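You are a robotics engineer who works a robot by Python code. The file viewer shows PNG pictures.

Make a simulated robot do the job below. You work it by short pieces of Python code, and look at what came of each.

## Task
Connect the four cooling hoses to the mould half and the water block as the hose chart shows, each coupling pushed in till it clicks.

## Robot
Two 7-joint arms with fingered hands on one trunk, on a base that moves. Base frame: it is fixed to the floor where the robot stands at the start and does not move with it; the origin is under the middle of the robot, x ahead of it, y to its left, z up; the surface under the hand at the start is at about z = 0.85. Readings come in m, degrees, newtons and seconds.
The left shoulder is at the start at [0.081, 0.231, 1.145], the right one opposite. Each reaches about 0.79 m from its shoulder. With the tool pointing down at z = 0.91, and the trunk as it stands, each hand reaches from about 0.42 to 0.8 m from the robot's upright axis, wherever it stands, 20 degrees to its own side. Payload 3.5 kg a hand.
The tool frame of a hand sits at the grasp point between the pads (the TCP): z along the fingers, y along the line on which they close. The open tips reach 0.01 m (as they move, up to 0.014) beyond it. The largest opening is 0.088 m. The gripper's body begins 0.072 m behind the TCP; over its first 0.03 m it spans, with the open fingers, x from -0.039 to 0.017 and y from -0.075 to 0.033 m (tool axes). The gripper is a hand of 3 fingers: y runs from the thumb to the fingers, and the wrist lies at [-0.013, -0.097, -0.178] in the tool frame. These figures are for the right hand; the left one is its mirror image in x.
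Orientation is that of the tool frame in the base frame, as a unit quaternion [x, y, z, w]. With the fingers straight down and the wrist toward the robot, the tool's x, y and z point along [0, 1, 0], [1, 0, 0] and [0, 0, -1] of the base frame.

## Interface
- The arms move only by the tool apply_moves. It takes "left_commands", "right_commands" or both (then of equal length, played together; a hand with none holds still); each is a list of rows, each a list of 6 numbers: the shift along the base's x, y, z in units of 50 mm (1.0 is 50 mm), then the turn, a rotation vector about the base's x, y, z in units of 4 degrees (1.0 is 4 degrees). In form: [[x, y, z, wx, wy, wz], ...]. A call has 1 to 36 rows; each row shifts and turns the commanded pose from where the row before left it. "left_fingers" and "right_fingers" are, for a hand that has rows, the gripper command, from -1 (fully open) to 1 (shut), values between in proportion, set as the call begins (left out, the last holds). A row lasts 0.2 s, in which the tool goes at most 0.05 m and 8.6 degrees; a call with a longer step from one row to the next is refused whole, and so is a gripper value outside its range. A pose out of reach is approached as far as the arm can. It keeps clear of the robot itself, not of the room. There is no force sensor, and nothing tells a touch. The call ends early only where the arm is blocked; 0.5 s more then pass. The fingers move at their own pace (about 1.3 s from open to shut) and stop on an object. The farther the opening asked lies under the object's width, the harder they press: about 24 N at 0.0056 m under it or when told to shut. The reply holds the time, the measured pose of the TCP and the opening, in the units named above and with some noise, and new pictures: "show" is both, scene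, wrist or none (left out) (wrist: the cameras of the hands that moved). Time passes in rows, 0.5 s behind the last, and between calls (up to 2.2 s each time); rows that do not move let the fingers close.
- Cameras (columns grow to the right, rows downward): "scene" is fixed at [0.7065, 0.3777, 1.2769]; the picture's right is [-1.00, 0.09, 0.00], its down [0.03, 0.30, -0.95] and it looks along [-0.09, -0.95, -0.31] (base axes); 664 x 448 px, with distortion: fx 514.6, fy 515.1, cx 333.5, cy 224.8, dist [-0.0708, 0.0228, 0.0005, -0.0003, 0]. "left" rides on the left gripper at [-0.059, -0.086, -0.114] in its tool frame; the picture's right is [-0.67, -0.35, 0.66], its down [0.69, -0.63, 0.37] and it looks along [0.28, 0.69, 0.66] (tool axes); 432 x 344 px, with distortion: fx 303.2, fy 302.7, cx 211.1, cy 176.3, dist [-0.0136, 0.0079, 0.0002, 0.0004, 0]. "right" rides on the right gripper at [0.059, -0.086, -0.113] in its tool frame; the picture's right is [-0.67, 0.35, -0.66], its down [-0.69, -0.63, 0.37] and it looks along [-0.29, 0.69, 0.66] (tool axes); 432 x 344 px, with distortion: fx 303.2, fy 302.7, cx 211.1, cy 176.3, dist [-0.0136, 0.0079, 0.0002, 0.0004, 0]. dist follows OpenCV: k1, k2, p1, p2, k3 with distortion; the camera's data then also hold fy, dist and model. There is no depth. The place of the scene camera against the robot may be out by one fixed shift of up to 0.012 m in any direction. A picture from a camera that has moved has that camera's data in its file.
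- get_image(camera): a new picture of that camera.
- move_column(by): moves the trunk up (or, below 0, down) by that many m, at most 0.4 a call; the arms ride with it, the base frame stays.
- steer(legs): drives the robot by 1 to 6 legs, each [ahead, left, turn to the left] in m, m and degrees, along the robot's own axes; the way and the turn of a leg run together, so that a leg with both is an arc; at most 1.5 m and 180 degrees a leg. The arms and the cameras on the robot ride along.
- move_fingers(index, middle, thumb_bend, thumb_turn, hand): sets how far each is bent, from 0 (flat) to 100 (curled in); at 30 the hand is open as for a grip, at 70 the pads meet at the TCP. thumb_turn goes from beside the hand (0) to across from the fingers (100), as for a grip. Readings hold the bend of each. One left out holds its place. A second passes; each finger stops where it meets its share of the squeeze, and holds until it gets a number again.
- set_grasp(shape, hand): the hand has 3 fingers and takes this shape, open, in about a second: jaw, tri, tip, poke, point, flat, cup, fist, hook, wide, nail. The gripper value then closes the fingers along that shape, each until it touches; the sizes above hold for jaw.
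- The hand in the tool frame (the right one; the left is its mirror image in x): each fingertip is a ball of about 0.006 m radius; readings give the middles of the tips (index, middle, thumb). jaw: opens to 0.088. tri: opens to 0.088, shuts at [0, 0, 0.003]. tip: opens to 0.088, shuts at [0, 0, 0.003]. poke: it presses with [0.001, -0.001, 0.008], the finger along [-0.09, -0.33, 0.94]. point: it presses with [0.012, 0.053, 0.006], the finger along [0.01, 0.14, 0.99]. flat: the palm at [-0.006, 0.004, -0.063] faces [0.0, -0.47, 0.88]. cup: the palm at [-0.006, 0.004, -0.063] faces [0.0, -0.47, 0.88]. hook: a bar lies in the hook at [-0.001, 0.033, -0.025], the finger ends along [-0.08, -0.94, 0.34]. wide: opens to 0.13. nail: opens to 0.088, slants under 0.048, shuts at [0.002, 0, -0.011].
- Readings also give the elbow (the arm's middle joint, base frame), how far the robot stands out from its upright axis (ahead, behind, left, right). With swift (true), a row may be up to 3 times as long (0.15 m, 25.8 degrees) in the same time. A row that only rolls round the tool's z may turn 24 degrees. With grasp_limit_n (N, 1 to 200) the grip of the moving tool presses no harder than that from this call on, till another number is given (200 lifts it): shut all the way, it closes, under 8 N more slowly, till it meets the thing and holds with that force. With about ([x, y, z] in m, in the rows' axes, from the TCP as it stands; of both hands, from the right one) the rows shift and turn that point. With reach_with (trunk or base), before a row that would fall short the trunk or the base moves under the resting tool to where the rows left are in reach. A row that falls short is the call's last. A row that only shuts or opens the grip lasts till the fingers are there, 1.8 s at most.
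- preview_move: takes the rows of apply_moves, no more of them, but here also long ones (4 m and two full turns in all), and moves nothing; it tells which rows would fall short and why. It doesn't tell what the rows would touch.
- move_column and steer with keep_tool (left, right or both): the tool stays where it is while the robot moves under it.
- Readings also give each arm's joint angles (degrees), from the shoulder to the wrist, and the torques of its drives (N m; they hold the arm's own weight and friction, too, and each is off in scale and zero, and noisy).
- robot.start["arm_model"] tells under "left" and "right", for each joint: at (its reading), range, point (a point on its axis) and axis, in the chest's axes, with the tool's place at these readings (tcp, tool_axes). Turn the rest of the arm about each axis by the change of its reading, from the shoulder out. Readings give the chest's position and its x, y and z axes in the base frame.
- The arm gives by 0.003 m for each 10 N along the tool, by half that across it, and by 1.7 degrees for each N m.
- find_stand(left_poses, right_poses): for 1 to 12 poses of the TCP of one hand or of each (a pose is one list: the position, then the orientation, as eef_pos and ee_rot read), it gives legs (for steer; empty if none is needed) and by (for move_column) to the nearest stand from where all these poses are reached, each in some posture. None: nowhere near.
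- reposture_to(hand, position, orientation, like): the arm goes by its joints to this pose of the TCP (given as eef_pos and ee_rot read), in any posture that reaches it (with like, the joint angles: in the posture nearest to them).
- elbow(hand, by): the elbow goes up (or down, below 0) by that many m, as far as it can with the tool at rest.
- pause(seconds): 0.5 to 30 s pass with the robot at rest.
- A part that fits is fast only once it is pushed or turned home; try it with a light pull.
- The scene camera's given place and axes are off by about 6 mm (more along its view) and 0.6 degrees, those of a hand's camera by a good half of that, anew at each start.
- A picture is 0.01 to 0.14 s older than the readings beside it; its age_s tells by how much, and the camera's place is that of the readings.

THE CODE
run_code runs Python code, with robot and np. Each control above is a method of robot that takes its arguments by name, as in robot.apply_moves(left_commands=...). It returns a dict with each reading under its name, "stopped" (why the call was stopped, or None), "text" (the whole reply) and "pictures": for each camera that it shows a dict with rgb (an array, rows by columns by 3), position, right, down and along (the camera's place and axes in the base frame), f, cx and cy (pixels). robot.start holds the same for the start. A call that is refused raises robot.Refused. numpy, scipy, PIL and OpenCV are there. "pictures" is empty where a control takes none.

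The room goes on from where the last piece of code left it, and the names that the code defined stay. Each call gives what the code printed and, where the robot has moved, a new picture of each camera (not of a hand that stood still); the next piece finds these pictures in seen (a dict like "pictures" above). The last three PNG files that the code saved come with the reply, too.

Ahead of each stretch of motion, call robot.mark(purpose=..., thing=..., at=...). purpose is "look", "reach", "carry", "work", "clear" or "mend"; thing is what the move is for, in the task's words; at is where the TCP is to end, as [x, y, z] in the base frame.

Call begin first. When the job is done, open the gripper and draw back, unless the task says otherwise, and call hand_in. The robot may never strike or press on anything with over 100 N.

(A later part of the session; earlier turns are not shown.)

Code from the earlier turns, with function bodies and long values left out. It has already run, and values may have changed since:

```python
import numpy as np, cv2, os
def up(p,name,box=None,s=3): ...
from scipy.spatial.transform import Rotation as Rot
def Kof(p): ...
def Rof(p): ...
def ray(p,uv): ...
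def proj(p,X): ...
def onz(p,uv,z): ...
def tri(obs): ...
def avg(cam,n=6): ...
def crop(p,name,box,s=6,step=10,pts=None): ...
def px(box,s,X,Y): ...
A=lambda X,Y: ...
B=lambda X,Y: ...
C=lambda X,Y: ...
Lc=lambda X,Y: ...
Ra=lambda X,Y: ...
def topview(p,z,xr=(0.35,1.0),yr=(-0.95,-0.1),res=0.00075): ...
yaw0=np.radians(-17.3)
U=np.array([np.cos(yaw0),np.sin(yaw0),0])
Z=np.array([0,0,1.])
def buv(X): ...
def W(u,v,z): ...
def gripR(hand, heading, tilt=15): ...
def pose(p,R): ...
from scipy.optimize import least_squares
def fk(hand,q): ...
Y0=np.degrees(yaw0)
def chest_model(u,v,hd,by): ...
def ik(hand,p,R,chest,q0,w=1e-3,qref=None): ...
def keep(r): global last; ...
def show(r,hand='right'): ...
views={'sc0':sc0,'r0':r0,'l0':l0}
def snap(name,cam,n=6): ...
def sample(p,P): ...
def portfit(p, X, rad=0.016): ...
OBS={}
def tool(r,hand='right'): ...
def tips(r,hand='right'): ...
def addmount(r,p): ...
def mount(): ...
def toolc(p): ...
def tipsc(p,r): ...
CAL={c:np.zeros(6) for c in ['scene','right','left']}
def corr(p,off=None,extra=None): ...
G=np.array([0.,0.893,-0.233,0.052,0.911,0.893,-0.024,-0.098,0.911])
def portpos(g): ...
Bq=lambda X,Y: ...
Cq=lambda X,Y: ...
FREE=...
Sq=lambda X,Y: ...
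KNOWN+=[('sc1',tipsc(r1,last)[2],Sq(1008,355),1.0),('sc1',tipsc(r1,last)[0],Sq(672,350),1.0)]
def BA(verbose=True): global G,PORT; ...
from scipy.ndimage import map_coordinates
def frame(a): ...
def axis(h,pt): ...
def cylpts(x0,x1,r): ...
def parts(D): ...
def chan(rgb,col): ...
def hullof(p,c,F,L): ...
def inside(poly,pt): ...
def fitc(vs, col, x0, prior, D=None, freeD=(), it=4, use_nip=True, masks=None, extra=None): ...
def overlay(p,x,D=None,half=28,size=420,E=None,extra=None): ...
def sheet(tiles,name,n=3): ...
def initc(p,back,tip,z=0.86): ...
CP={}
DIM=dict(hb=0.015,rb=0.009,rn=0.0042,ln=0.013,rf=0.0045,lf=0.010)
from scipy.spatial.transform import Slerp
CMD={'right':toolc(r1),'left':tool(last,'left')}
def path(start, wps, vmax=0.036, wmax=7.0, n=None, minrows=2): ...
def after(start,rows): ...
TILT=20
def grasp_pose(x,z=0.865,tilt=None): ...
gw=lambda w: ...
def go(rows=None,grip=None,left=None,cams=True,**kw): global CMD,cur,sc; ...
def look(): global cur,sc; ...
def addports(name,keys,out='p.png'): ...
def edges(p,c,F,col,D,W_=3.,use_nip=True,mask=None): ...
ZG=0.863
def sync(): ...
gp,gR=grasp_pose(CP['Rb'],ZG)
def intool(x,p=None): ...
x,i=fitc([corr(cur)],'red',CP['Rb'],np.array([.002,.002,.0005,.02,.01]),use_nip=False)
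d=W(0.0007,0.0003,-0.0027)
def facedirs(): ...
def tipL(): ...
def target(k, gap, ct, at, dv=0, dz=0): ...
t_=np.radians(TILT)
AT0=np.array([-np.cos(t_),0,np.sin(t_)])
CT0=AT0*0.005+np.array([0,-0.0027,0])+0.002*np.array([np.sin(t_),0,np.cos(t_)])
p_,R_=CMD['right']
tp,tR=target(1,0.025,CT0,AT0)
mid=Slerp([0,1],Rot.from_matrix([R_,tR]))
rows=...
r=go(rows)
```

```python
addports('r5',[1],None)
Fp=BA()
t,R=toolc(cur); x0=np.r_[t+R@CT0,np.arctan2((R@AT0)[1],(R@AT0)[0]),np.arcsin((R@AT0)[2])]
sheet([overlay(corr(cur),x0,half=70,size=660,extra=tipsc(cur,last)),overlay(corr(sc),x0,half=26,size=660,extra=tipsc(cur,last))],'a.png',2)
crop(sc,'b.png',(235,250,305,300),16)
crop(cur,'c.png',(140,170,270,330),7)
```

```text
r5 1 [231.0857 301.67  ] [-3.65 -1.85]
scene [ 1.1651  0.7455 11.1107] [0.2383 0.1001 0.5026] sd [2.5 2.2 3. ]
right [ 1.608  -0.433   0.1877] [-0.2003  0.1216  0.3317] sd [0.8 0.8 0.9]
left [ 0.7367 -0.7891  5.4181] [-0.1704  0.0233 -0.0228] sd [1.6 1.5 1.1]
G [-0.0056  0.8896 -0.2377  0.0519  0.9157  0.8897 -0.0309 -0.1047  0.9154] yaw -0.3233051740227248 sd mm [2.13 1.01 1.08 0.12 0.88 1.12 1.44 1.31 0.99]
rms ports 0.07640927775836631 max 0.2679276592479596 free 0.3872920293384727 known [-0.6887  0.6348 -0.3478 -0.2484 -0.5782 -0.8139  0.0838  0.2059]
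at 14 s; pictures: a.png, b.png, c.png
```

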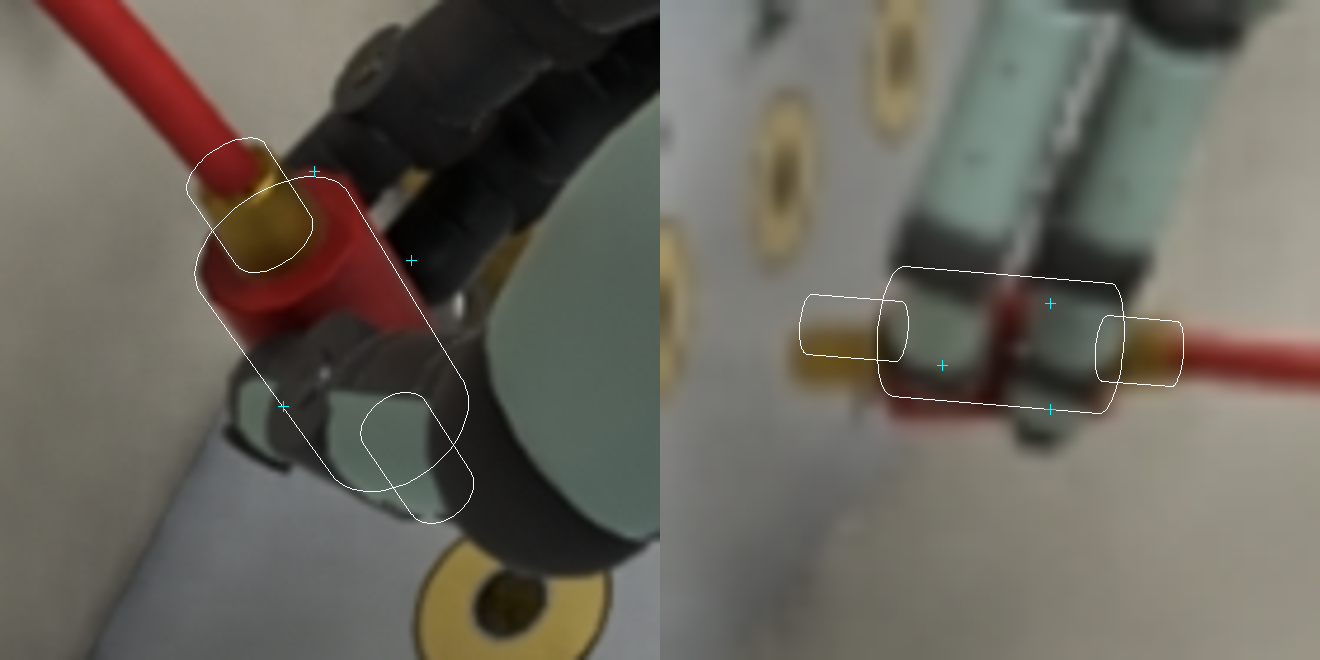

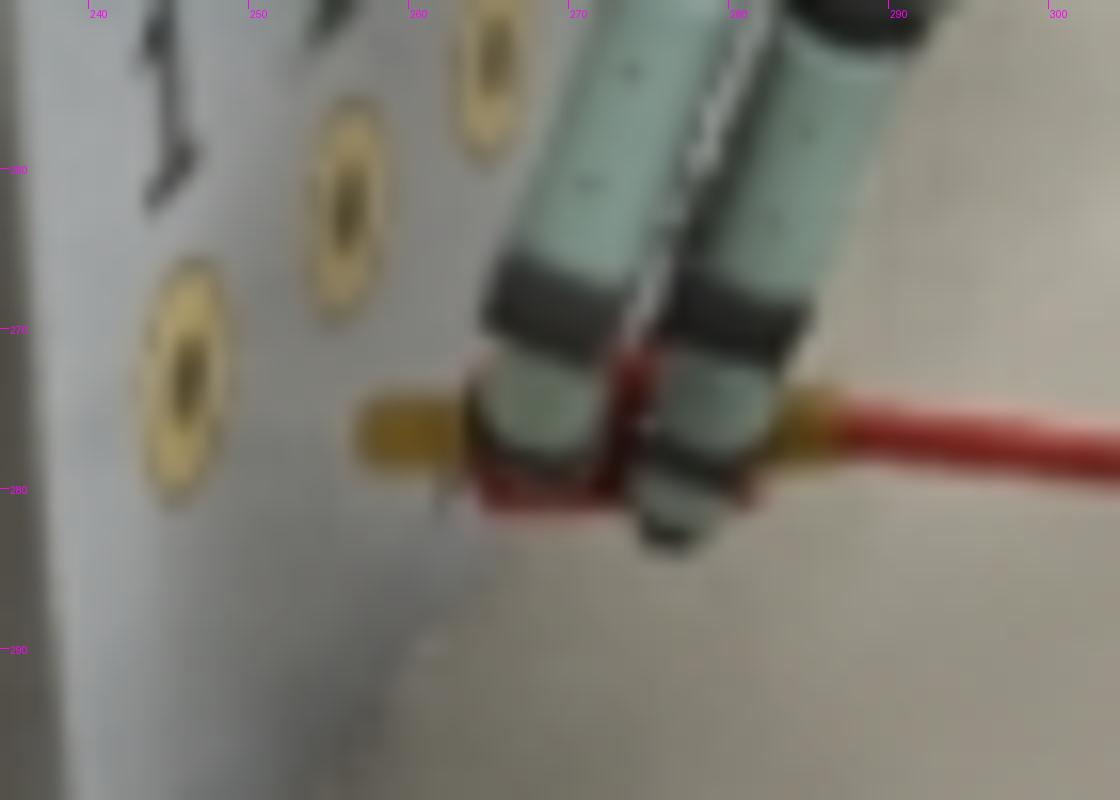

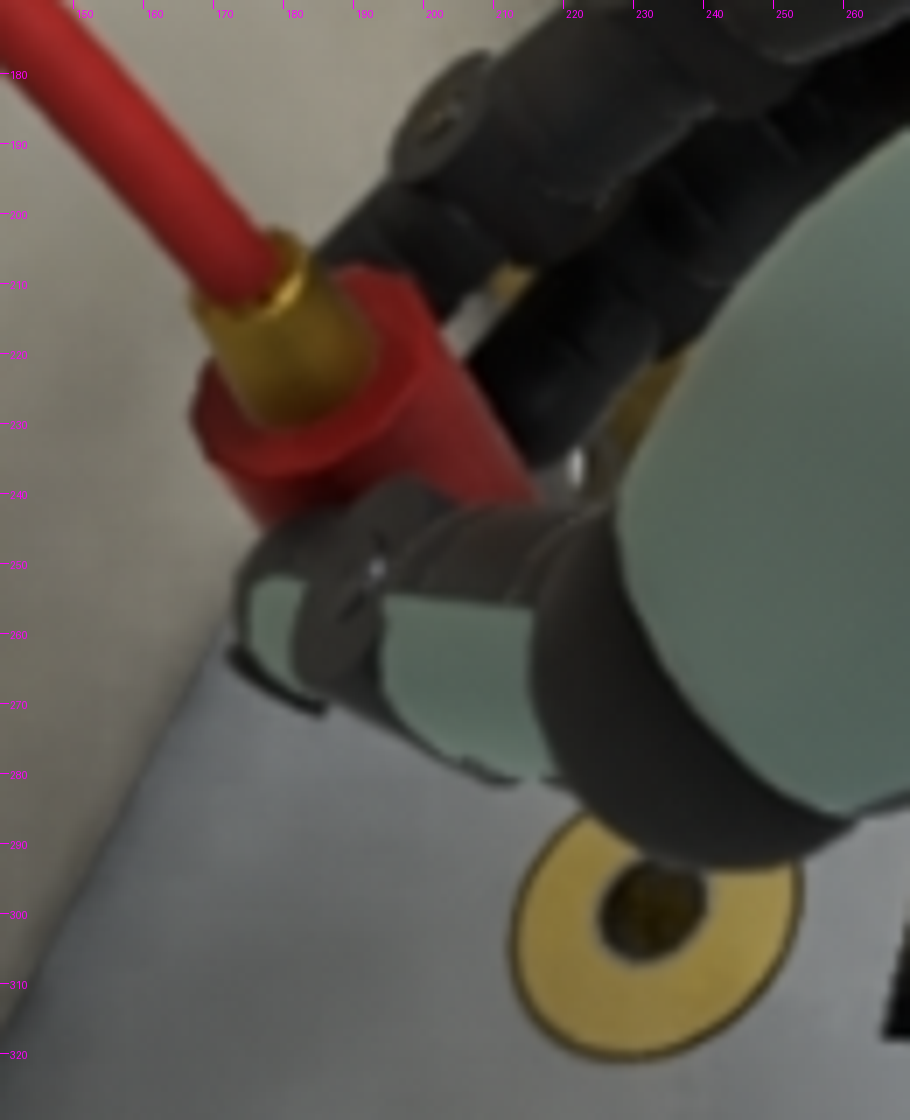

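```python
def portfit2(p,X,angs=None,dbg=None):
    # ring edges (inner rise, outer fall of the brass colour) on unhidden spokes
    n,v,_=facedirs(); c=np.zeros(2); rr=np.arange(0.003,0.0175,0.0001); an=np.radians(np.arange(0,360,6.))
    for it in range(4):
        D=np.stack([np.cos(an),np.sin(an)],1); Q=c+D[:,None]*rr[None,:,None]
        pr=sample(p,X-Q[...,:1]*v+Q[...,1:]*Z); lum=pr[...,0]+pr[...,1]; ye=chan(pr,'yellow')
        ref=np.percentile(ye[:,(rr>0.0075)&(rr<0.011)].mean(1),70); pts=[]
        g=np.gradient(cv2.GaussianBlur(lum,(0,0),sigmaX=2.5,sigmaY=0.01),axis=1)
        for i in range(len(an)):
            if angs is not None and not angs(np.degrees(an[i])): continue
            for kind,lo,hi,sg,chk in [(0,0.0035,0.0075,1,(0.007,0.0095)),(1,0.011,0.0158,-1,(0.0085,0.0115))]:
                if ye[i,(rr>chk[0])&(rr<chk[1])].mean()<0.7*ref: continue
                gg=sg*g[i]*((rr>lo)&(rr<hi)); j=np.argmax(gg); w=np.clip(gg-0.6*gg[j],0,None)*(abs(rr-rr[j])<0.001)
                if w.sum()<=0: continue
                if kind==1 and lum[i,min(j+14,len(rr)-1)]<0.45*lum[i,j-14]: continue
                pts.append((kind,*(c+D[i]*(w*rr).sum()/w.sum())))
        pts=np.array(pts); k=pts[:,0].astype(int)
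        s=least_squares(lambda x:np.r_[(np.linalg.norm(pts[:,1:]-x[:2],axis=1)-x[2+k])/0.0001,(x[2:]-RR)/0.0001],np.r_[c,RR],loss='cauchy',x_scale=1e-3); c=s.x[:2]
    if dbg is not None: print('radii',s.x[2:]*1e3,'n',np.bincount(k),'med res mm',np.median(abs(s.fun))*0.1)
    return proj(p,X-c[0]*v+c[1]*Z)[0],np.array([-c[0],c[1]])
RR=np.array([0.005,0.0128])
for nm,k in [('r2',5),('r2',6),('r3',6),('r4',6),('r5',1)]:
    uv,c=portfit2(corr(views[nm]),PORT[k],dbg=1); print(nm,k,uv,OBS.get((nm,k)),c*1e3)
```

```text
radii [ 4.8571 11.9394] n [60 60] med res mm 0.0778448117140125
r2 5 [290.9537  22.4171] [290.9574  22.4336] [-0.1502  0.5033]
radii [ 4.7799 11.8927] n [60 60] med res mm 0.061059432778787226
r2 6 [300.5554  64.2934] [300.6126  64.2841] [0.1397 0.4828]
radii [ 4.7505 11.948 ] n [60 60] med res mm 0.0940133116169085
r3 6 [343.7554  46.252 ] None [-0.8341  0.5214]
radii [ 4.8461 12.0129] n [60 60] med res mm 0.09130916338564651
r4 6 [346.1908  45.3971] None [0.6694 0.1316]
radii [ 4.8644 12.3426] n [42 41] med res mm 0.06756979845472244
r5 1 [232.7856 299.3722] [231.0857 301.67  ] [1.44  0.508]
at 14 s; pictures: none, as the robot has not moved
```

```python
g=robot.get_image(camera='right'); print(g['text'],g['taken']); p=g['pictures']['right']; print(p['position'],cur['position'],seen['right']['position'] if 'right' in seen else None); print(p['along'],cur['along'],p['age_s'])
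print(abs(p['rgb'].astype(float)-cur['rgb']).mean())
p['cam']='right'; print(portfit2(corr(p),PORT[1]))
for nm in ['r2','r3','r4','r5']:
    v_=views[nm]; t,R=toolc(v_); t2,R2_=tool(v_['r']); print(nm,buv(t-t2)*1e3,np.degrees(Rot.from_matrix(R@R2_.T).as_rotvec()))
```

```text
taken 
[ 0.6106 -0.5245  1.0052] [ 0.6106 -0.5245  1.0052] [ 0.6106 -0.5245  1.0052]
[ 0.6802  0.5138 -0.5229] [ 0.6802  0.5138 -0.5229] 0.056
4.195047821561872
(array([232.7868, 299.364 ]), array([0.0014, 0.0005]))
r2 [ 1.3561  0.1486 -0.3488] [ 0.0803 -0.0816 -0.0218]
r3 [ 0.1801 -0.4644  1.4968] [-0.1545 -0.0131 -0.0729]
r4 [1.0252 0.386  1.0565] [-0.0836 -0.0038 -0.0322]
r5 [ 0.9049 -1.1348  0.0423] [0.042  0.04   0.1048]
at 14 s; pictures: none, as the robot has not moved
```

```python
RR=np.array([0.0048,0.012])
for nm,k in [('r2',5),('r2',6),('r3',6),('r4',6),('r5',1)]: OBS[(nm,k)]=portfit2(corr(views[nm]),PORT[k])[0]
EXT={}
def BA(verbose=True,sp=0.0006,sr=0.06):
    global G,PORT
    fk_=list(FREE); X0=[tri([(corr(views[v]),uv) for v,uv in FREE[k].items()])[0] for k in fk_]
    hv=sorted({v for v,k in OBS if views[v]['cam']!='scene'}|{'l0'})
    x0=np.r_[CAL['scene'],CAL['right'],CAL['left'],G,np.ravel(X0),np.ravel([EXT.get(v,np.zeros(6)) for v in hv])]; n0=27+3*len(fk_)
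    def f(x,split=False):
        cal=dict(scene=x[:6],right=x[6:12],left=x[12:18]); P=portpos(x[18:27]); F=x[27:n0].reshape(-1,3); E=x[n0:].reshape(-1,6)
        cv={}
        def gv(v):
            if v not in cv: cv[v]=corr(views[v],cal[views[v]['cam']],E[hv.index(v)] if v in hv else None)
            return cv[v]
        a=[(proj(gv(v),P[k])[0]-uv)/0.15 for (v,k),uv in OBS.items()]
        b=[(proj(gv(v),F[i])[0]-uv)/0.7 for i,k in enumerate(fk_) for v,uv in FREE[k].items()]
        c=[(proj(corr(views[v],cal[views[v]['cam']]),X)[0]-uv)/s for v,X,uv,s in KNOWN]
        pr=np.r_[x[:3]/0.007,x[3:6]/np.radians(0.5),x[6:9]/0.0025,x[9:12]/np.radians(0.3),x[12:15]/0.0025,x[15:18]/np.radians(0.3),(x[19]-x[23])/0.0003,(x[22]-x[26])/0.0003,(E[:,:3]/sp).ravel(),(E[:,3:]/np.radians(sr)).ravel()]
        if split: return np.array(a)*0.15,np.array(b)*0.7,np.array(c),F
        return np.r_[np.ravel(a),np.ravel(b),np.ravel(c),pr]
    s=least_squares(f,x0,x_scale=0.001,loss='soft_l1',f_scale=2.)
    x=s.x; CAL.update(scene=x[:6],right=x[6:12],left=x[12:18]); G=x[18:27]; PORT=portpos(G); EXT.update(zip(hv,x[n0:].reshape(-1,6)))
    sd=np.sqrt(np.diag(np.linalg.inv(s.jac.T@s.jac))); a,b,c,F=f(x,True)
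    if verbose:
        for i,cn in enumerate(['scene','right','left']): print(cn,x[6*i:6*i+3]*1e3,np.degrees(x[6*i+3:6*i+6]),'sd',np.round(sd[6*i:6*i+3]*1e3,1))
        print('G',G,'yaw',np.degrees(G[0]),'sd mm',np.round(sd[18:27]*1e3,2)); print('rms ports',np.sqrt((a**2).mean()),'max',abs(a).max(),'free',np.sqrt((b**2).mean()),'known',c.ravel(),'cost',s.cost)
        print({v:np.round(EXT[v][:3]*1e3,1).tolist() for v in hv[-8:]})
    return dict(zip(fk_,F))
Fp=BA()
def cv_(name): return corr(views[name],extra=EXT.get(name))
def ycc(rgb):
    rgb=rgb.astype(float); y=rgb@[.299,.587,.114]; return np.stack([y,1.2*(rgb[...,0]-y),1.2*(rgb[...,2]-y)*0.8],-1)
def cands(p,c,F,D):
    # model edge samples: (part, local point, image normal)
    PP=parts(D); H={k:hullof(p,c,F,PP[k]) for k in PP}; cam=F.T@(p['position']-c); out=[]
    front={'body':(['fer'] if cam[0]<0 else ['nip']),'nip':(['body'] if cam[0]<D['hb'] else []),'fer':(['body'] if cam[0]>-D['hb'] else [])}
    def walk(k,uv,L,closed,tag):
        n=len(uv); acc=0
        for i in range(n if closed else n-1):
            a,b=uv[i],uv[(i+1)%n]; Ln=np.linalg.norm(b-a)+1e-9; nn=np.array([b[1]-a[1],a[0]-b[0]])/Ln
            while acc<Ln:
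                t=acc/Ln; acc+=1.0; q=a+t*(b-a); X=L[i]*(1-t)+L[(i+1)%n]*t
                if any(inside(H[o][0],q)>-1.5 for o in front[k]): continue
                if k=='body' and inside(H['nip' if cam[0]<0 else 'fer'][0],q)>0 : continue
                out.append((tag,X,nn,q))
            acc-=Ln
    for k in PP: walk(k,H[k][0],PP[k][H[k][1]],True,k)
    if cam[0]<-D['hb']-0.02:
        L=PP['body'][:72]; uv=proj(p,c+L@F.T); n0=len(out); walk('body',uv,L,True,'rim'); out[n0:]=[e for e in out[n0:] if inside(H['body'][0],e[3])>2.5]
    return out
def fith(vs,x0,prior,oks,extra=None,Ws=(4,3,2,1.5,1.5),D=None):
    D=DIM if D is None else D; x=np.array(x0,float); x0=x.copy(); Ys=[ycc(p['rgb']) for p in vs]
    for W_ in Ws:
        F=frame(axis(x[3],x[4])); E=[]
        for p,Yi,ok in zip(vs,Ys,oks):
            s=np.arange(-W_-1,W_+1.01,0.25); e_=[]
            for tag,X,nn,q in cands(p,x[:3],F,D):
                if not(6<q[0]<Yi.shape[1]-7 and 6<q[1]<Yi.shape[0]-7) or not ok(tag,X,q,nn): continue
                tg=np.array([-nn[1],nn[0]]); pr=0
                for o in (-.7,0,.7):
                    xy=q[None]+s[:,None]*nn+o*tg; pr=pr+np.stack([map_coordinates(Yi[...,j],[xy[:,1],xy[:,0]],order=1) for j in range(3)],1)/3
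                g=np.r_[0,0,np.linalg.norm(pr[4:]-pr[:-4],axis=1),0,0]; j=np.argmax(g*(abs(s)<=W_))
                if g[j]<5 or abs(s[j])>=W_: continue
                w=np.clip(g-0.7*g[j],0,None)*(abs(s-s[j])<1.1); e=(w*s).sum()/w.sum()
                e_.append((tag,X,None,min(1,g[j]/12),nn,q+e*nn))
            E.append(e_)
        def f(x):
            F=frame(axis(x[3],x[4])); res=[]
            for p,e in zip(vs,E):
                if not e: continue
                uv=proj(p,x[:3]+np.array([a[1] for a in e])@F.T)
                res+=list(np.sum((uv-np.array([a[5] for a in e]))*np.array([a[4] for a in e]),1)*np.array([a[3] for a in e])/0.5)
            return np.r_[res,(x-x0)/prior,[] if extra is None else extra(x)]
        s_=least_squares(f,x,x_scale=np.r_[[1e-3]*3,.02,.02],loss='cauchy'); x=s_.x
    return x,dict(n=[len(e) for e in E],med=float(np.median(abs(s_.fun))*0.5),sd=np.sqrt(np.diag(np.linalg.inv(s_.jac.T@s_.jac))),E=E)
def ok_hand(tag,X,q,nn):
    if tag=='nip': return False
    if q[1]>(236 if q[0]>184 else 241): return False
    if tag=='fer' and X[0]<-DIM['hb']-DIM['lf']+1e-4 and abs(nn@np.array([-.6,-.8]))>0.75: return False
    return True
def ok_scene(tag,X,q,nn):
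    if tag=='nip': return X[0]>DIM['hb']+0.0035
    if tag=='fer': return -DIM['hb']-DIM['lf']+0.001<X[0]<-DIM['hb']-0.004
    return tag=='body' and nn[1]>0.9 and 0.002<X[0]<0.013
def report(x,k):
    n,v,yd=facedirs(); a=axis(x[3],x[4]); tip=x[:3]+a*tipL(); d=tip-PORT[k]
    print('tip rel port: gap %.1f left %.2f up %.2f mm; yaw %.1f pitch %.1f'%(-d@n*1e3,d@v*1e3,d[2]*1e3,np.degrees(x[3])-yd,np.degrees(x[4])))
    tp=tipsc(cur,last); F=frame(a); loc=(tp-x[:3])@F; print('  fingers (along,left,up) mm',np.round(loc*1e3,1).tolist(),'radial',np.round(np.hypot(loc[:,1],loc[:,2])*1e3,1))
x0=np.r_[t+R@CT0,0,0]; t,R=toolc(cur); x0=np.r_[t+R@CT0-[0,0,0.001],np.arctan2((R@AT0)[1],(R@AT0)[0]),np.radians(-5)]
vs=[cv_(cur['name']),cv_(sc['name'])]
x,i=fith(vs,x0,np.array([.004,.004,.004,.1,.2]),[ok_hand,ok_scene]); print(i['n'],i['med'],i['sd']); report(x,1)
sheet([overlay(vs[0],x,half=50,size=660,E=i['E'][0]),overlay(vs[1],x,half=22,size=660,E=i['E'][1])],'a.png',2)
```

```text
scene [ 1.7573 -0.646   9.0592] [0.1759 0.0498 0.4785] sd [2.6 2.  3.2]
right [ 1.2355 -0.076  -1.1908] [-0.0858  0.1281  0.3181] sd [0.8 0.9 1. ]
left [ 0.1092 -0.1798  4.6961] [-0.1398 -0.016  -0.0295] sd [1.6 1.5 1.2]
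G [-0.0053  0.8897 -0.2365  0.052   0.9162  0.8897 -0.0295 -0.1034  0.9162] yaw -0.3020103247705867 sd mm [2.37 1.22 1.14 0.14 0.98 1.24 1.55 1.4  1.02]
rms ports 0.040489713583376025 max 0.1011556002943621 free 0.28330024952316435 known [-0.3002  0.64   -0.0413 -0.2938 -0.5673 -0.5174  0.1633  0.4777] cost 15.057826992171123
{'l0': [0.4, -0.2, -0.2], 'l1': [-0.4, 0.2, 0.5], 'r0': [0.2, -0.1, -0.3], 'r1': [0.3, 0.1, 0.0], 'r2': [-0.2, 0.1, -0.0], 'r3': [-0.4, -0.4, 0.0], 'r4': [0.0, 0.4, 0.1], 'r5': [0.2, -0.2, 0.1]}
[139, 23] 0.31526041404455735 [0.0003 0.0002 0.0002 0.0065 0.0066]
tip rel port: gap 24.0 left 4.80 up -2.85 mm; yaw 6.8 pitch -5.2
  fingers (along,left,up) mm [[-9.2, 13.4, -3.8], [5.2, 12.0, 3.0], [-4.7, -13.0, 0.9]] radial [14.  12.4 13. ]
at 14 s; pictures: a.png
```

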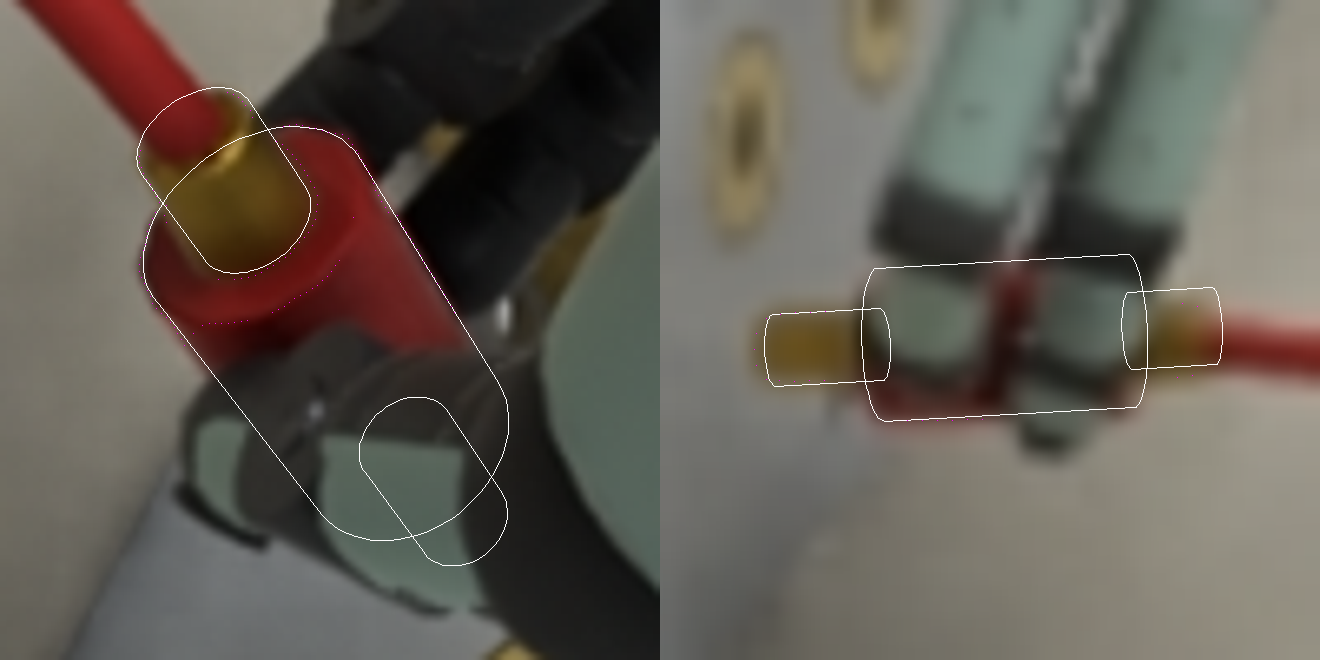

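```python
def bright(p,g=0.55):
    q=dict(p); q['rgb']=(255*(p['rgb']/255.)**g).astype(np.uint8); return q
v3=cv_('r3'); v2=cv_('r2')
ok_all=lambda tag,X,q,nn: not(tag=='fer' and X[0]<-DIM['hb']-DIM['lf']+1e-4 and abs(nn@np.array([-.6,-.8]))>0.75)
x2,i2=fith([v2,cv_('r1')],CP['Rb'],np.array([.004,.004,.002,.1,.03]),[ok_all,ok_all],Ws=(2,2,1.5)); print(buv(x2[:3]),np.degrees(x2[3:])-[Y0,0],i2['med'])
ok3=lambda tag,X,q,nn: ok_all(tag,X,q,nn) and q[1]<255 and tag!='nip'
x3,i3=fith([v3],x2,np.array([.002,.002,.0005,.05,.03]),[ok3],Ws=(3,2,1.5)); print(buv(x3[:3]),np.degrees(x3[3:])-[Y0,0],i3['med'])
sheet([overlay(bright(v2),x2,half=40,size=660,E=i2['E'][0]),overlay(bright(v3),x3,half=45,size=660,E=i3['E'][0])],'a.png',2)
crop(bright(cur),'b.png',(155,190,230,255),16,step=5)
crop(bright(sc,0.7),'c.png',(250,262,295,290),28,step=5)
```

```text
[ 0.5711 -0.5273  0.861 ] [-79.414   -0.4395] 0.2068725985897254
[ 0.5708 -0.5272  0.862 ] [-79.7668   0.408 ] 0.20955786717190705
at 14 s; pictures: a.png, b.png, c.png
```

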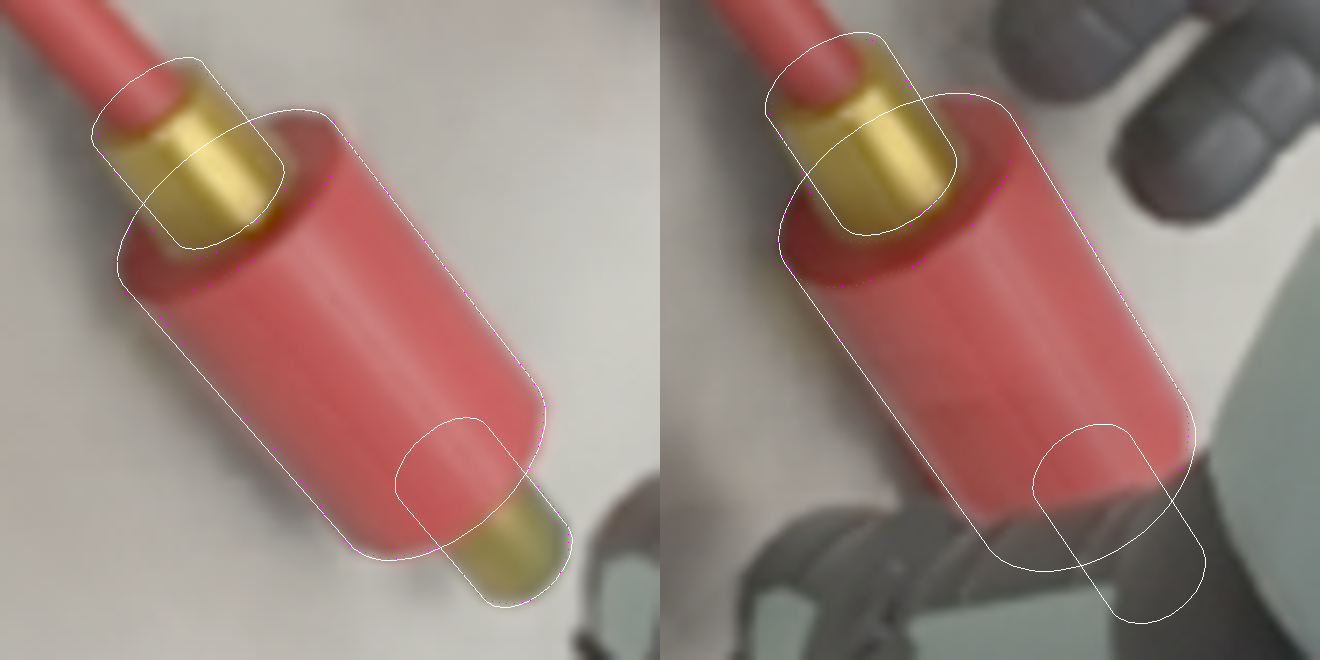

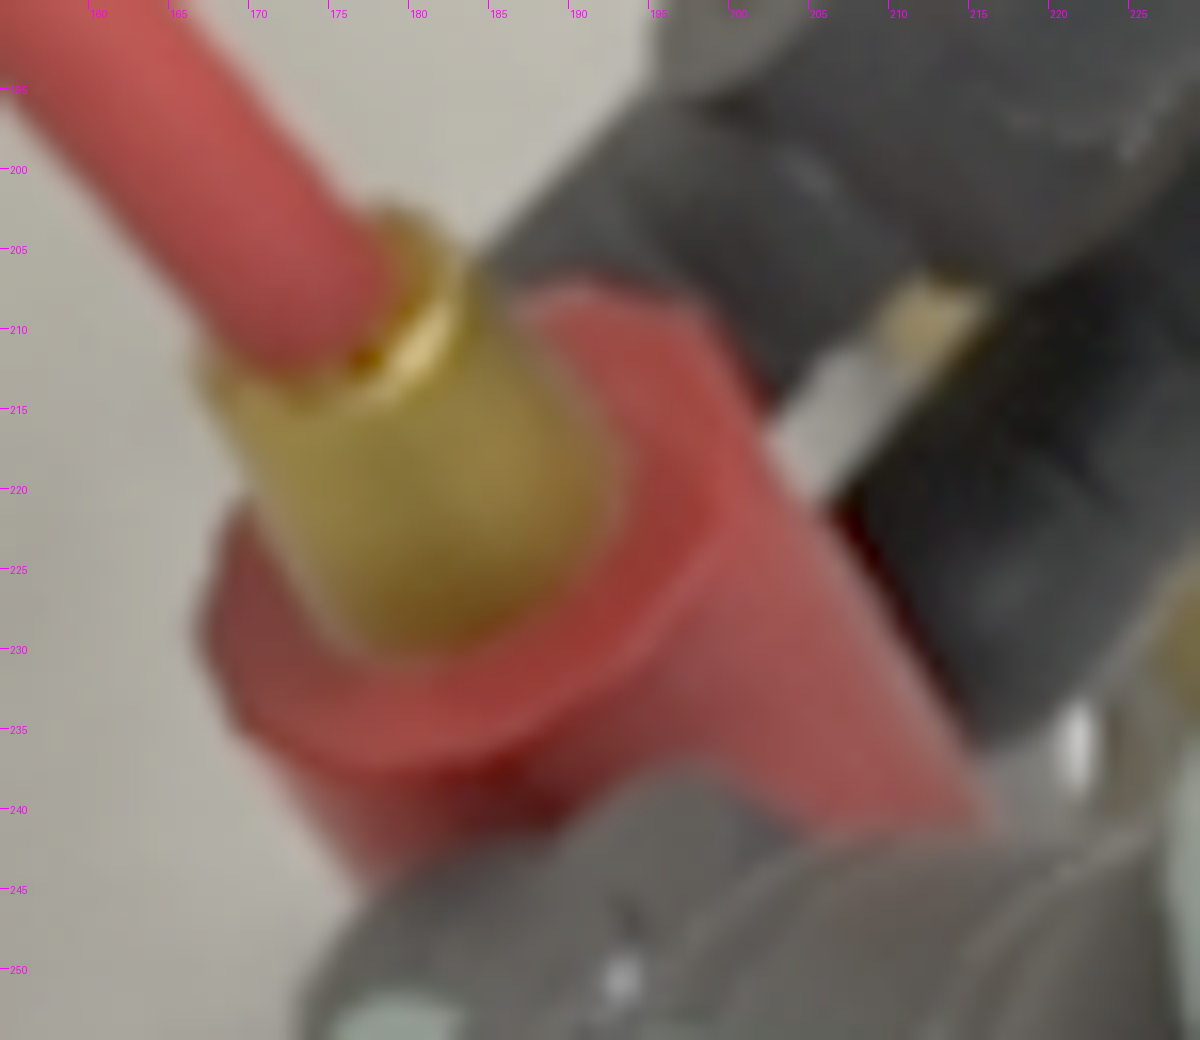

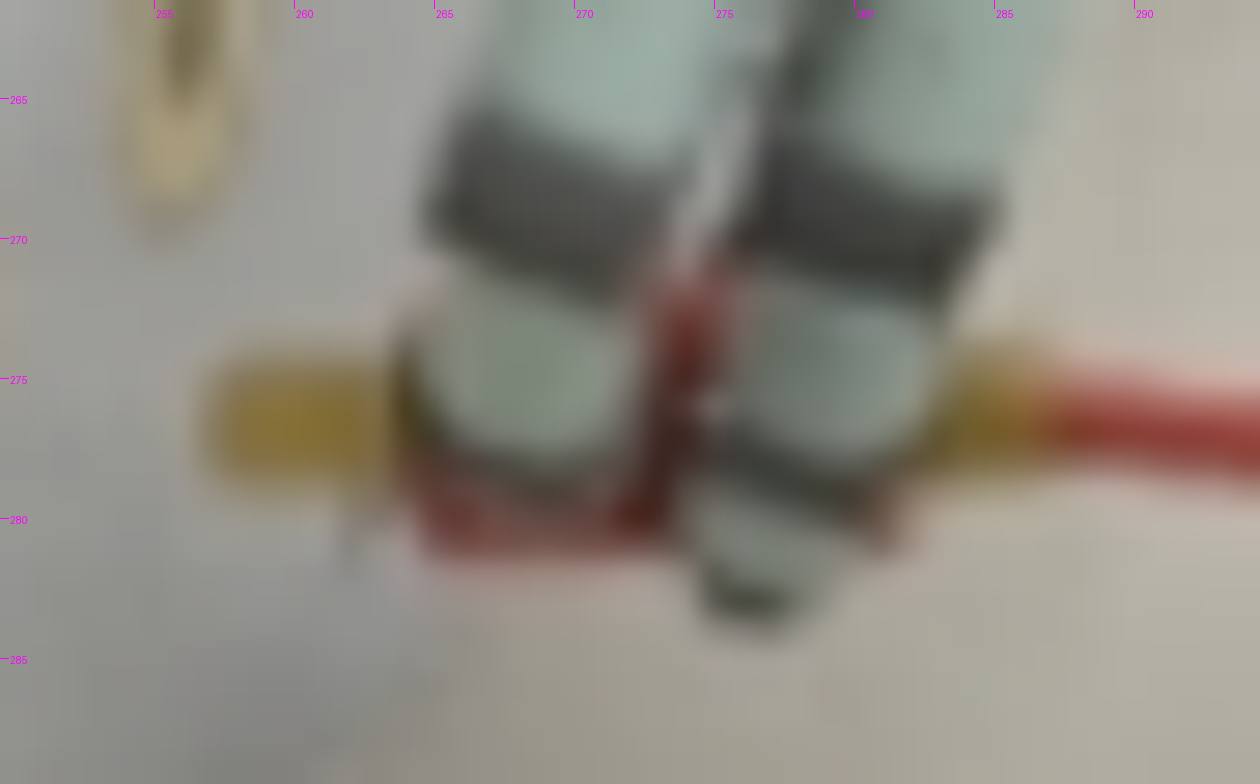

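```python
DIM=dict(hb=0.015,rb=0.009,rn=0.0042,ln=0.013,rf=0.0047,lf=0.009)
def linecon(p,pts):
    # pts: (pixel on the axis line, sigma px)
    def f(x):
        a=axis(x[3],x[4]); e=proj(p,[x[:3]+0.02*a,x[:3]-0.02*a]); d=e[0]-e[1]; nn=np.array([d[1],-d[0]])/np.linalg.norm(d)
        return [nn@(np.array(q)-e[0])/s for q,s in pts]
    return f
def fingcon(sig=0.0004):
    tp=tipsc(cur,last)
    def f(x):
        loc=(tp-x[:3])@frame(axis(x[3],x[4])); r_=np.hypot(loc[:,1],loc[:,2]); return [(r_[0]-r_[1])/sig,((r_[0]+r_[1])/2-r_[2]-0.0004)/0.0015]
    return f
lc=linecon(vs[1],[((260,276.7),0.05),((284.5,276.2),0.07)]); fc=fingcon()
x0=np.r_[t+R@CT0-[0,0,0.001],np.arctan2((R@AT0)[1],(R@AT0)[0])+0.02,np.radians(-4.5)]
for nm,ex in [('scene pts',lc),('scene pts+fingers',lambda x:lc(x)+[3*a for a in fc(x)])]:
    s=least_squares(lambda x:np.r_[ex(x),(x-x0)/[.002,.002,.002,.03,.05]],x0,x_scale=[1e-3]*3+[.02,.02])
    x,i=fith(vs,s.x,np.array([.004,.004,.004,.1,.2]),[ok_hand,ok_scene],extra=ex,Ws=(3,3,2,1.5,1.5)); print(nm,i['n'],i['med'],i['sd'],ex(x)); report(x,1)
    sheet([overlay(bright(vs[0]),x,half=50,size=660,E=i['E'][0]),overlay(bright(vs[1],.7),x,half=22,size=660,E=i['E'][1])],'a.png' if nm=='scene pts' else 'b.png',2)
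```

```text
scene pts [139, 23] 0.27405519104780174 [0.0003 0.0001 0.0001 0.0058 0.006 ] [np.float64(-0.09410946351170242), np.float64(11.435541906692537)]
tip rel port: gap 24.0 left 4.64 up -2.79 mm; yaw 6.6 pitch -5.2
  fingers (along,left,up) mm [[-9.2, 13.5, -3.9], [5.2, 12.1, 2.9], [-4.6, -12.9, 0.9]] radial [14.  12.5 13. ]
scene pts+fingers [139, 23] 0.2767117656049176 [0.0003 0.0001 0.0001 0.0057 0.0054] [np.float64(-0.0658328866451292), np.float64(11.598870539896852), np.float64(11.69908700902355), np.float64(-0.22308262550158192)]
tip rel port: gap 24.0 left 4.62 up -2.79 mm; yaw 6.6 pitch -5.2
  fingers (along,left,up) mm [[-9.2, 13.5, -3.9], [5.2, 12.1, 2.9], [-4.6, -12.9, 0.9]] radial [14.  12.5 13. ]
at 14 s; pictures: a.png, b.png
```

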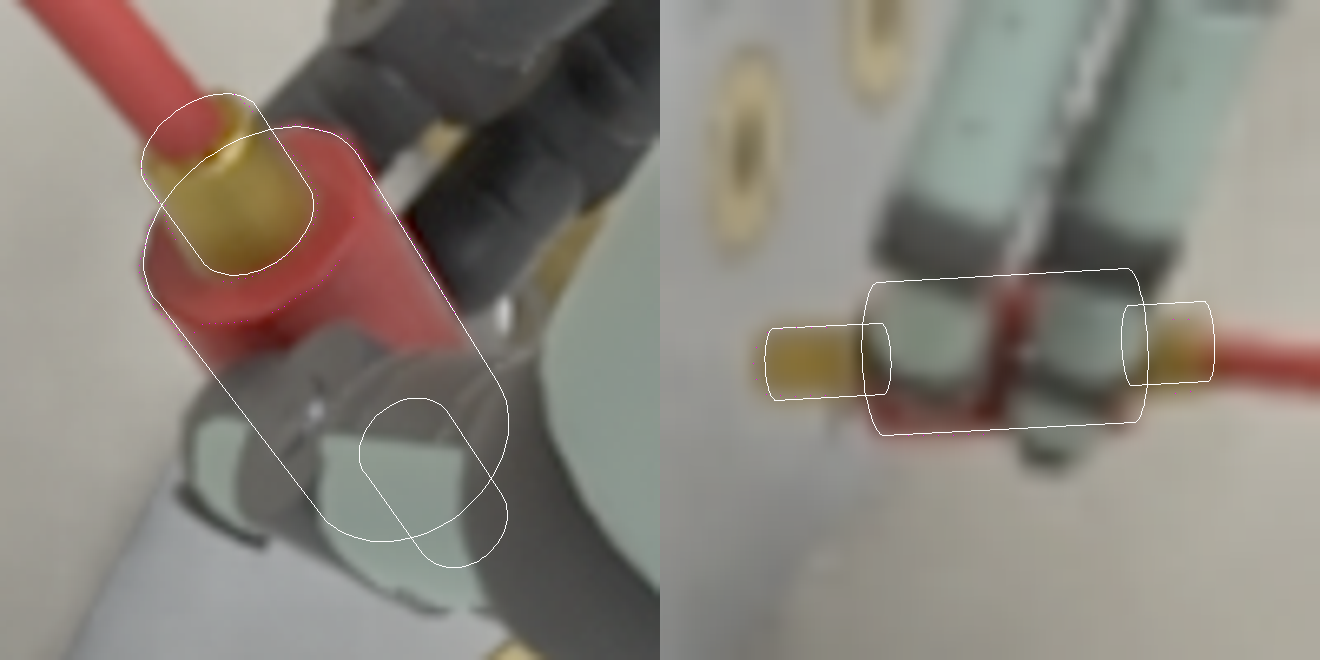

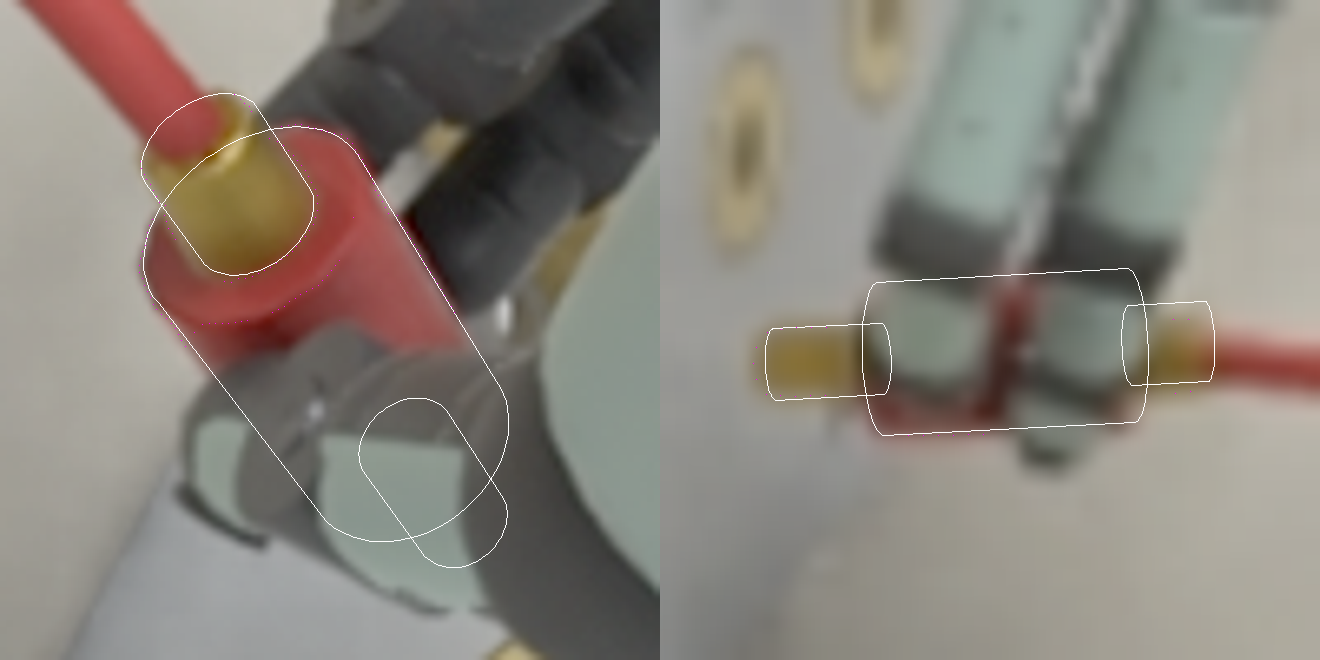

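```python
def fith(vs,x0,prior,oks,extra=None,Ws=(3,3,2,1.5,1.5),D=None,wt=(0.45,1.0,1.0,1.0),xi=None):
    D=DIM if D is None else D; x0=np.array(x0,float); x=np.r_[x0 if xi is None else xi,np.zeros(3*len(vs))]; Ys=[ycc(p['rgb']) for p in vs]; TG={'body':0,'rim':0,'fer':1,'nip':2}
    for W_ in Ws:
        F=frame(axis(x[3],x[4])); E=[]
        for p,Yi,ok in zip(vs,Ys,oks):
            s=np.arange(-W_-1,W_+1.01,0.25); e_=[]
            for tag,X,nn,q in cands(p,x[:3],F,D):
                if not(6<q[0]<Yi.shape[1]-7 and 6<q[1]<Yi.shape[0]-7) or not ok(tag,X,q,nn): continue
                tg=np.array([-nn[1],nn[0]]); pr=0
                for o in (-.7,0,.7):
                    xy=q[None]+s[:,None]*nn+o*tg; pr=pr+np.stack([map_coordinates(Yi[...,j],[xy[:,1],xy[:,0]],order=1) for j in range(3)],1)/3
                g=np.r_[0,0,np.linalg.norm(pr[4:]-pr[:-4],axis=1),0,0]; j=np.argmax(g*(abs(s)<=W_))
                if g[j]<5 or abs(s[j])>=W_: continue
                w=np.clip(g-0.7*g[j],0,None)*(abs(s-s[j])<1.1); e=(w*s).sum()/w.sum()
                e_.append((tag,X,TG[tag],min(1,g[j]/12),nn,q+e*nn))
            E.append(e_)
        def f(x,raw=False):
            F=frame(axis(x[3],x[4])); res=[]; rw=[]
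            for i,(p,e) in enumerate(zip(vs,E)):
                if not e: continue
                uv=proj(p,x[:3]+np.array([a[1] for a in e])@F.T)
                r_=(np.sum((uv-np.array([a[5] for a in e]))*np.array([a[4] for a in e]),1)+x[5+3*i+np.array([a[2] for a in e])])/0.5; rw.append(r_*0.5)
                res+=list(np.sign(r_)*np.sqrt(np.log1p(r_**2))*np.array([a[3] for a in e])*wt[i])
            if raw: return rw
            return np.r_[res,(x[:5]-x0)/prior,x[5:]/0.25,[] if extra is None else extra(x[:5])]
        s_=least_squares(f,x,x_scale=np.r_[[1e-3]*3,.02,.02,[.3]*(3*len(vs))]); x=s_.x
    return x[:5],dict(n=[len(e) for e in E],med=[round(float(np.median(abs(a))),2) for a in f(x,True)],sd=np.sqrt(np.diag(np.linalg.inv(s_.jac.T@s_.jac)))[:5],E=E,bias=x[5:])
ok_hand0=ok_hand
def ok_hand(tag,X,q,nn): return tag!='rim' and ok_hand0(tag,X,q,nn)
for nm,ex in [('scene pts',lc),('scene pts+fingers',lambda x:lc(x)+fc(x))]:
    x,i=fith(vs,x0,np.array([.004,.004,.004,.1,.2]),[ok_hand,ok_scene],extra=ex,xi=s.x); print(nm,i['n'],i['med'],i['sd'],np.round(ex(x),1),i['bias']); report(x,1)
    sheet([overlay(bright(vs[0]),x,half=50,size=660,E=i['E'][0]),overlay(bright(vs[1],.7),x,half=22,size=660,E=i['E'][1])],'a.png' if nm=='scene pts' else 'b.png',2)
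```

```text
scene pts [114, 25] [0.34, 0.08] [0.0002 0.0002 0.0001 0.0112 0.0052] [0.1 0.2] [ 0.3575  0.2169  0.     -0.08   -0.0918 -0.1061]
tip rel port: gap 22.7 left 4.40 up -2.89 mm; yaw 5.0 pitch -3.9
  fingers (along,left,up) mm [[-10.9, 12.8, -3.1], [3.7, 11.8, 3.4], [-5.5, -13.5, 1.7]] radial [13.1 12.3 13.6]
scene pts+fingers [109, 23] [0.31, 0.08] [0.0002 0.0002 0.0001 0.0104 0.005 ] [ 0.2  0.1  1.5 -0.7] [ 0.4139  0.2241  0.     -0.0793 -0.062  -0.0928]
tip rel port: gap 22.7 left 3.87 up -3.11 mm; yaw 4.2 pitch -4.2
  fingers (along,left,up) mm [[-11.1, 12.8, -3.1], [3.5, 12.0, 3.5], [-5.4, -13.4, 1.7]] radial [13.1 12.5 13.5]
at 14 s; pictures: a.png, b.png
```

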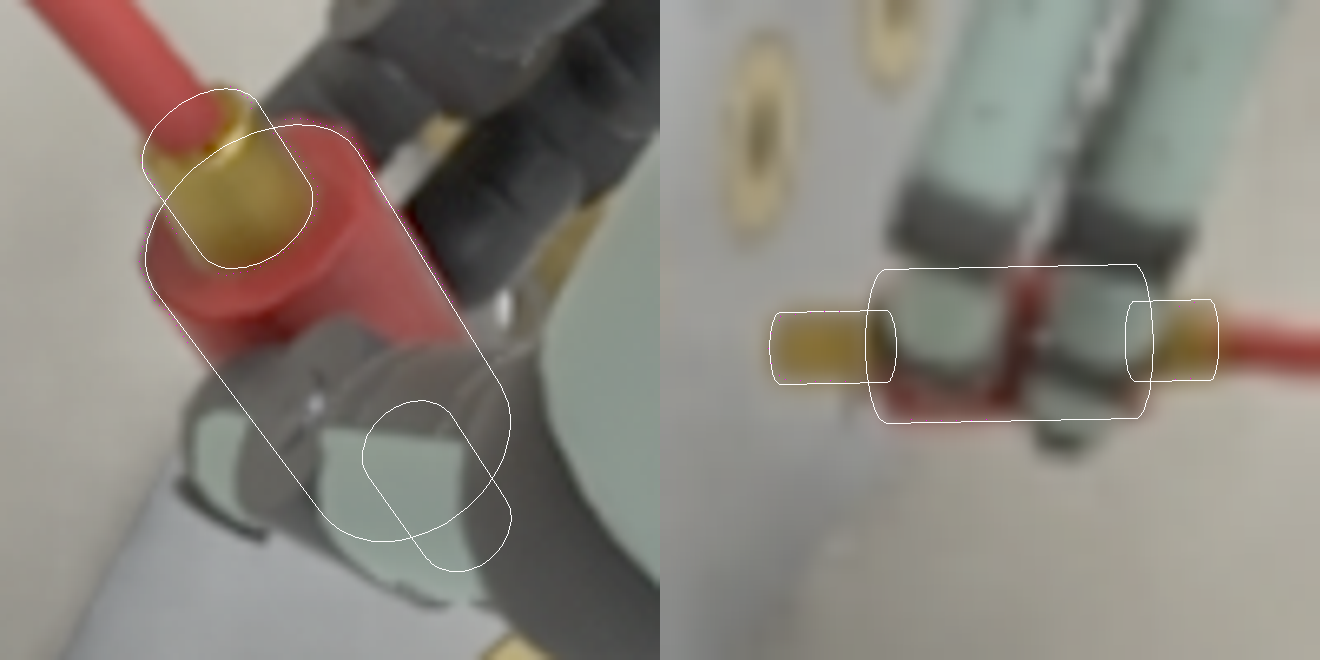

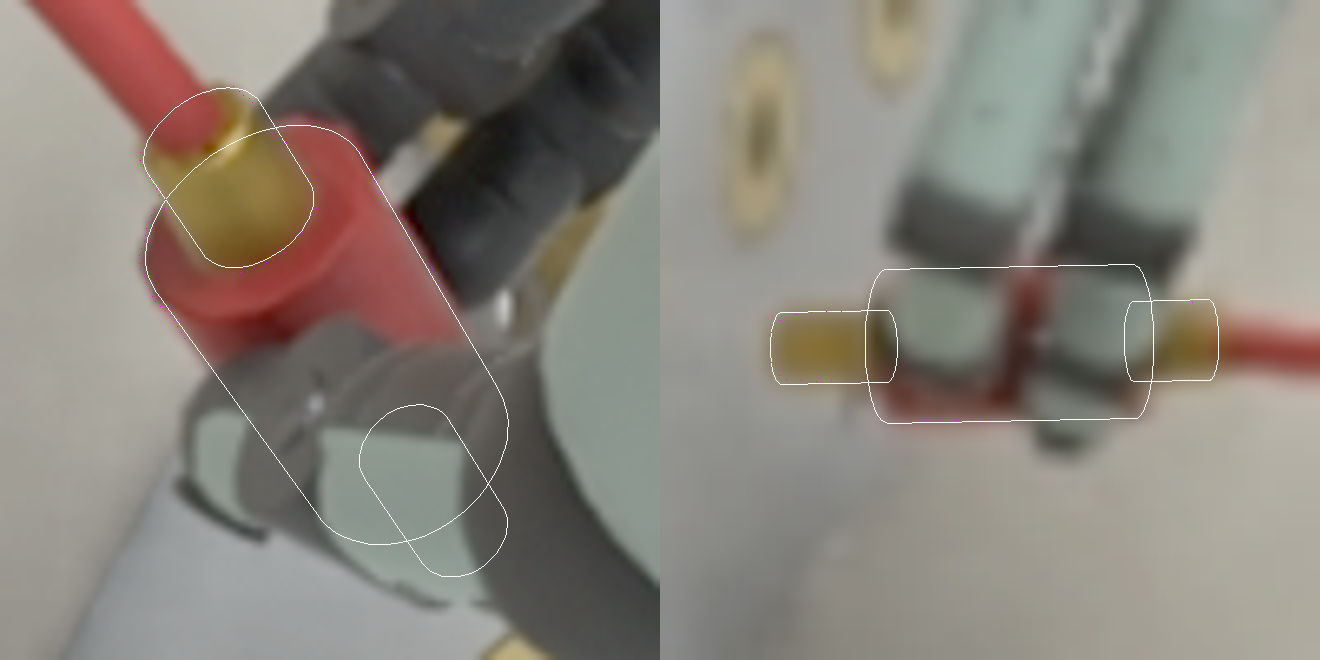

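```python
x[3]+=np.radians(0.3)
def toolx(p=None):
    # tool pose consistent with the fitted view
    p=cur if p is None else p; e=EXT.get(p['name']); return toolc(corr(p,off=np.zeros(6),extra=e))
def hold(x):
    t,R=toolx(); return R.T@(x[:3]-t),R.T@axis(x[3],x[4])
def predict(H):
    t,R=toolx(); a=R@H[1]; return np.r_[t+R@H[0],np.arctan2(a[1],a[0]),np.arcsin(a[2])]
def align(k,gap,H,dv=0,dz=0):
    n,v,yd=facedirs(); t,R=toolx(); a0=R@H[1]; w=np.cross(a0,n); R=Rot.from_rotvec(w/max(np.linalg.norm(w),1e-9)*np.arcsin(np.linalg.norm(w))).as_matrix()@R
    c=PORT[k]-n*(gap+tipL())+dv*v+dz*Z; return c-R@H[0],R
H=hold(x); print(H)
CMD['right']=toolx(); tg=align(1,0.012,H)
rows=path(CMD['right'],[tg],vmax=0.008,wmax=3,minrows=3); print(len(rows),robot.preview_move(right_commands=rows)['text'])
r=go(rows)
def addport(k,**kw):
    uv,c=portfit2(corr(cur),PORT[k],dbg=1,**kw); OBS[(cur['name'],k)]=uv; print('port',k,uv,np.round(c*1e3,2))
def ringpts(k,r_=0.012):
    n,v,_=facedirs(); return np.array([PORT[k]+r_*(np.cos(a)*v+np.sin(a)*Z) for a in np.arange(0,6.28,0.4)]+[PORT[k]])
xp=predict(H); report(xp,1)
sheet([overlay(bright(corr(cur)),xp,half=80,size=660,extra=ringpts(1)),overlay(bright(corr(sc),.7),xp,half=26,size=660,extra=[PORT[1]])],'a.png',2)
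```

```text
(array([-0.0044, -0.0011,  0.0053]), array([-0.9076,  0.0743,  0.4132]))
4 every row is in reach
right fingertips at the last pose, as now bent (base frame): [[0.734, -0.462, 0.913], [0.747, -0.466, 0.919], [0.732, -0.487, 0.917]]
r6 t 14.8 stopped None uvz [ 0.8429 -0.2329  0.9202] err mm [-1.1  1.7  0.9] deg [-0.13  0.22 -0.04] w 0.0097
  tips [[0.0078, 0.0111, 0.003], [-0.0097, 0.0117, 0.0038], [-0.0002, -0.015, 0.0026]] q [72.2, 38.9, -43.9, 71.9, 100.4, -70.9, -38.0] tau [15.95, 4.41, 5.43, 1.79, 0.13, 0.33, 0.03]
tip rel port: gap 13.1 left 1.69 up 0.79 mm; yaw -0.0 pitch -0.2
  fingers (along,left,up) mm [[-11.1, 13.1, -2.9], [5.2, 12.5, 3.6], [-5.9, -13.4, 0.8]] radial [13.4 13.  13.5]
at 15 s; pictures: scene, right, a.png
```

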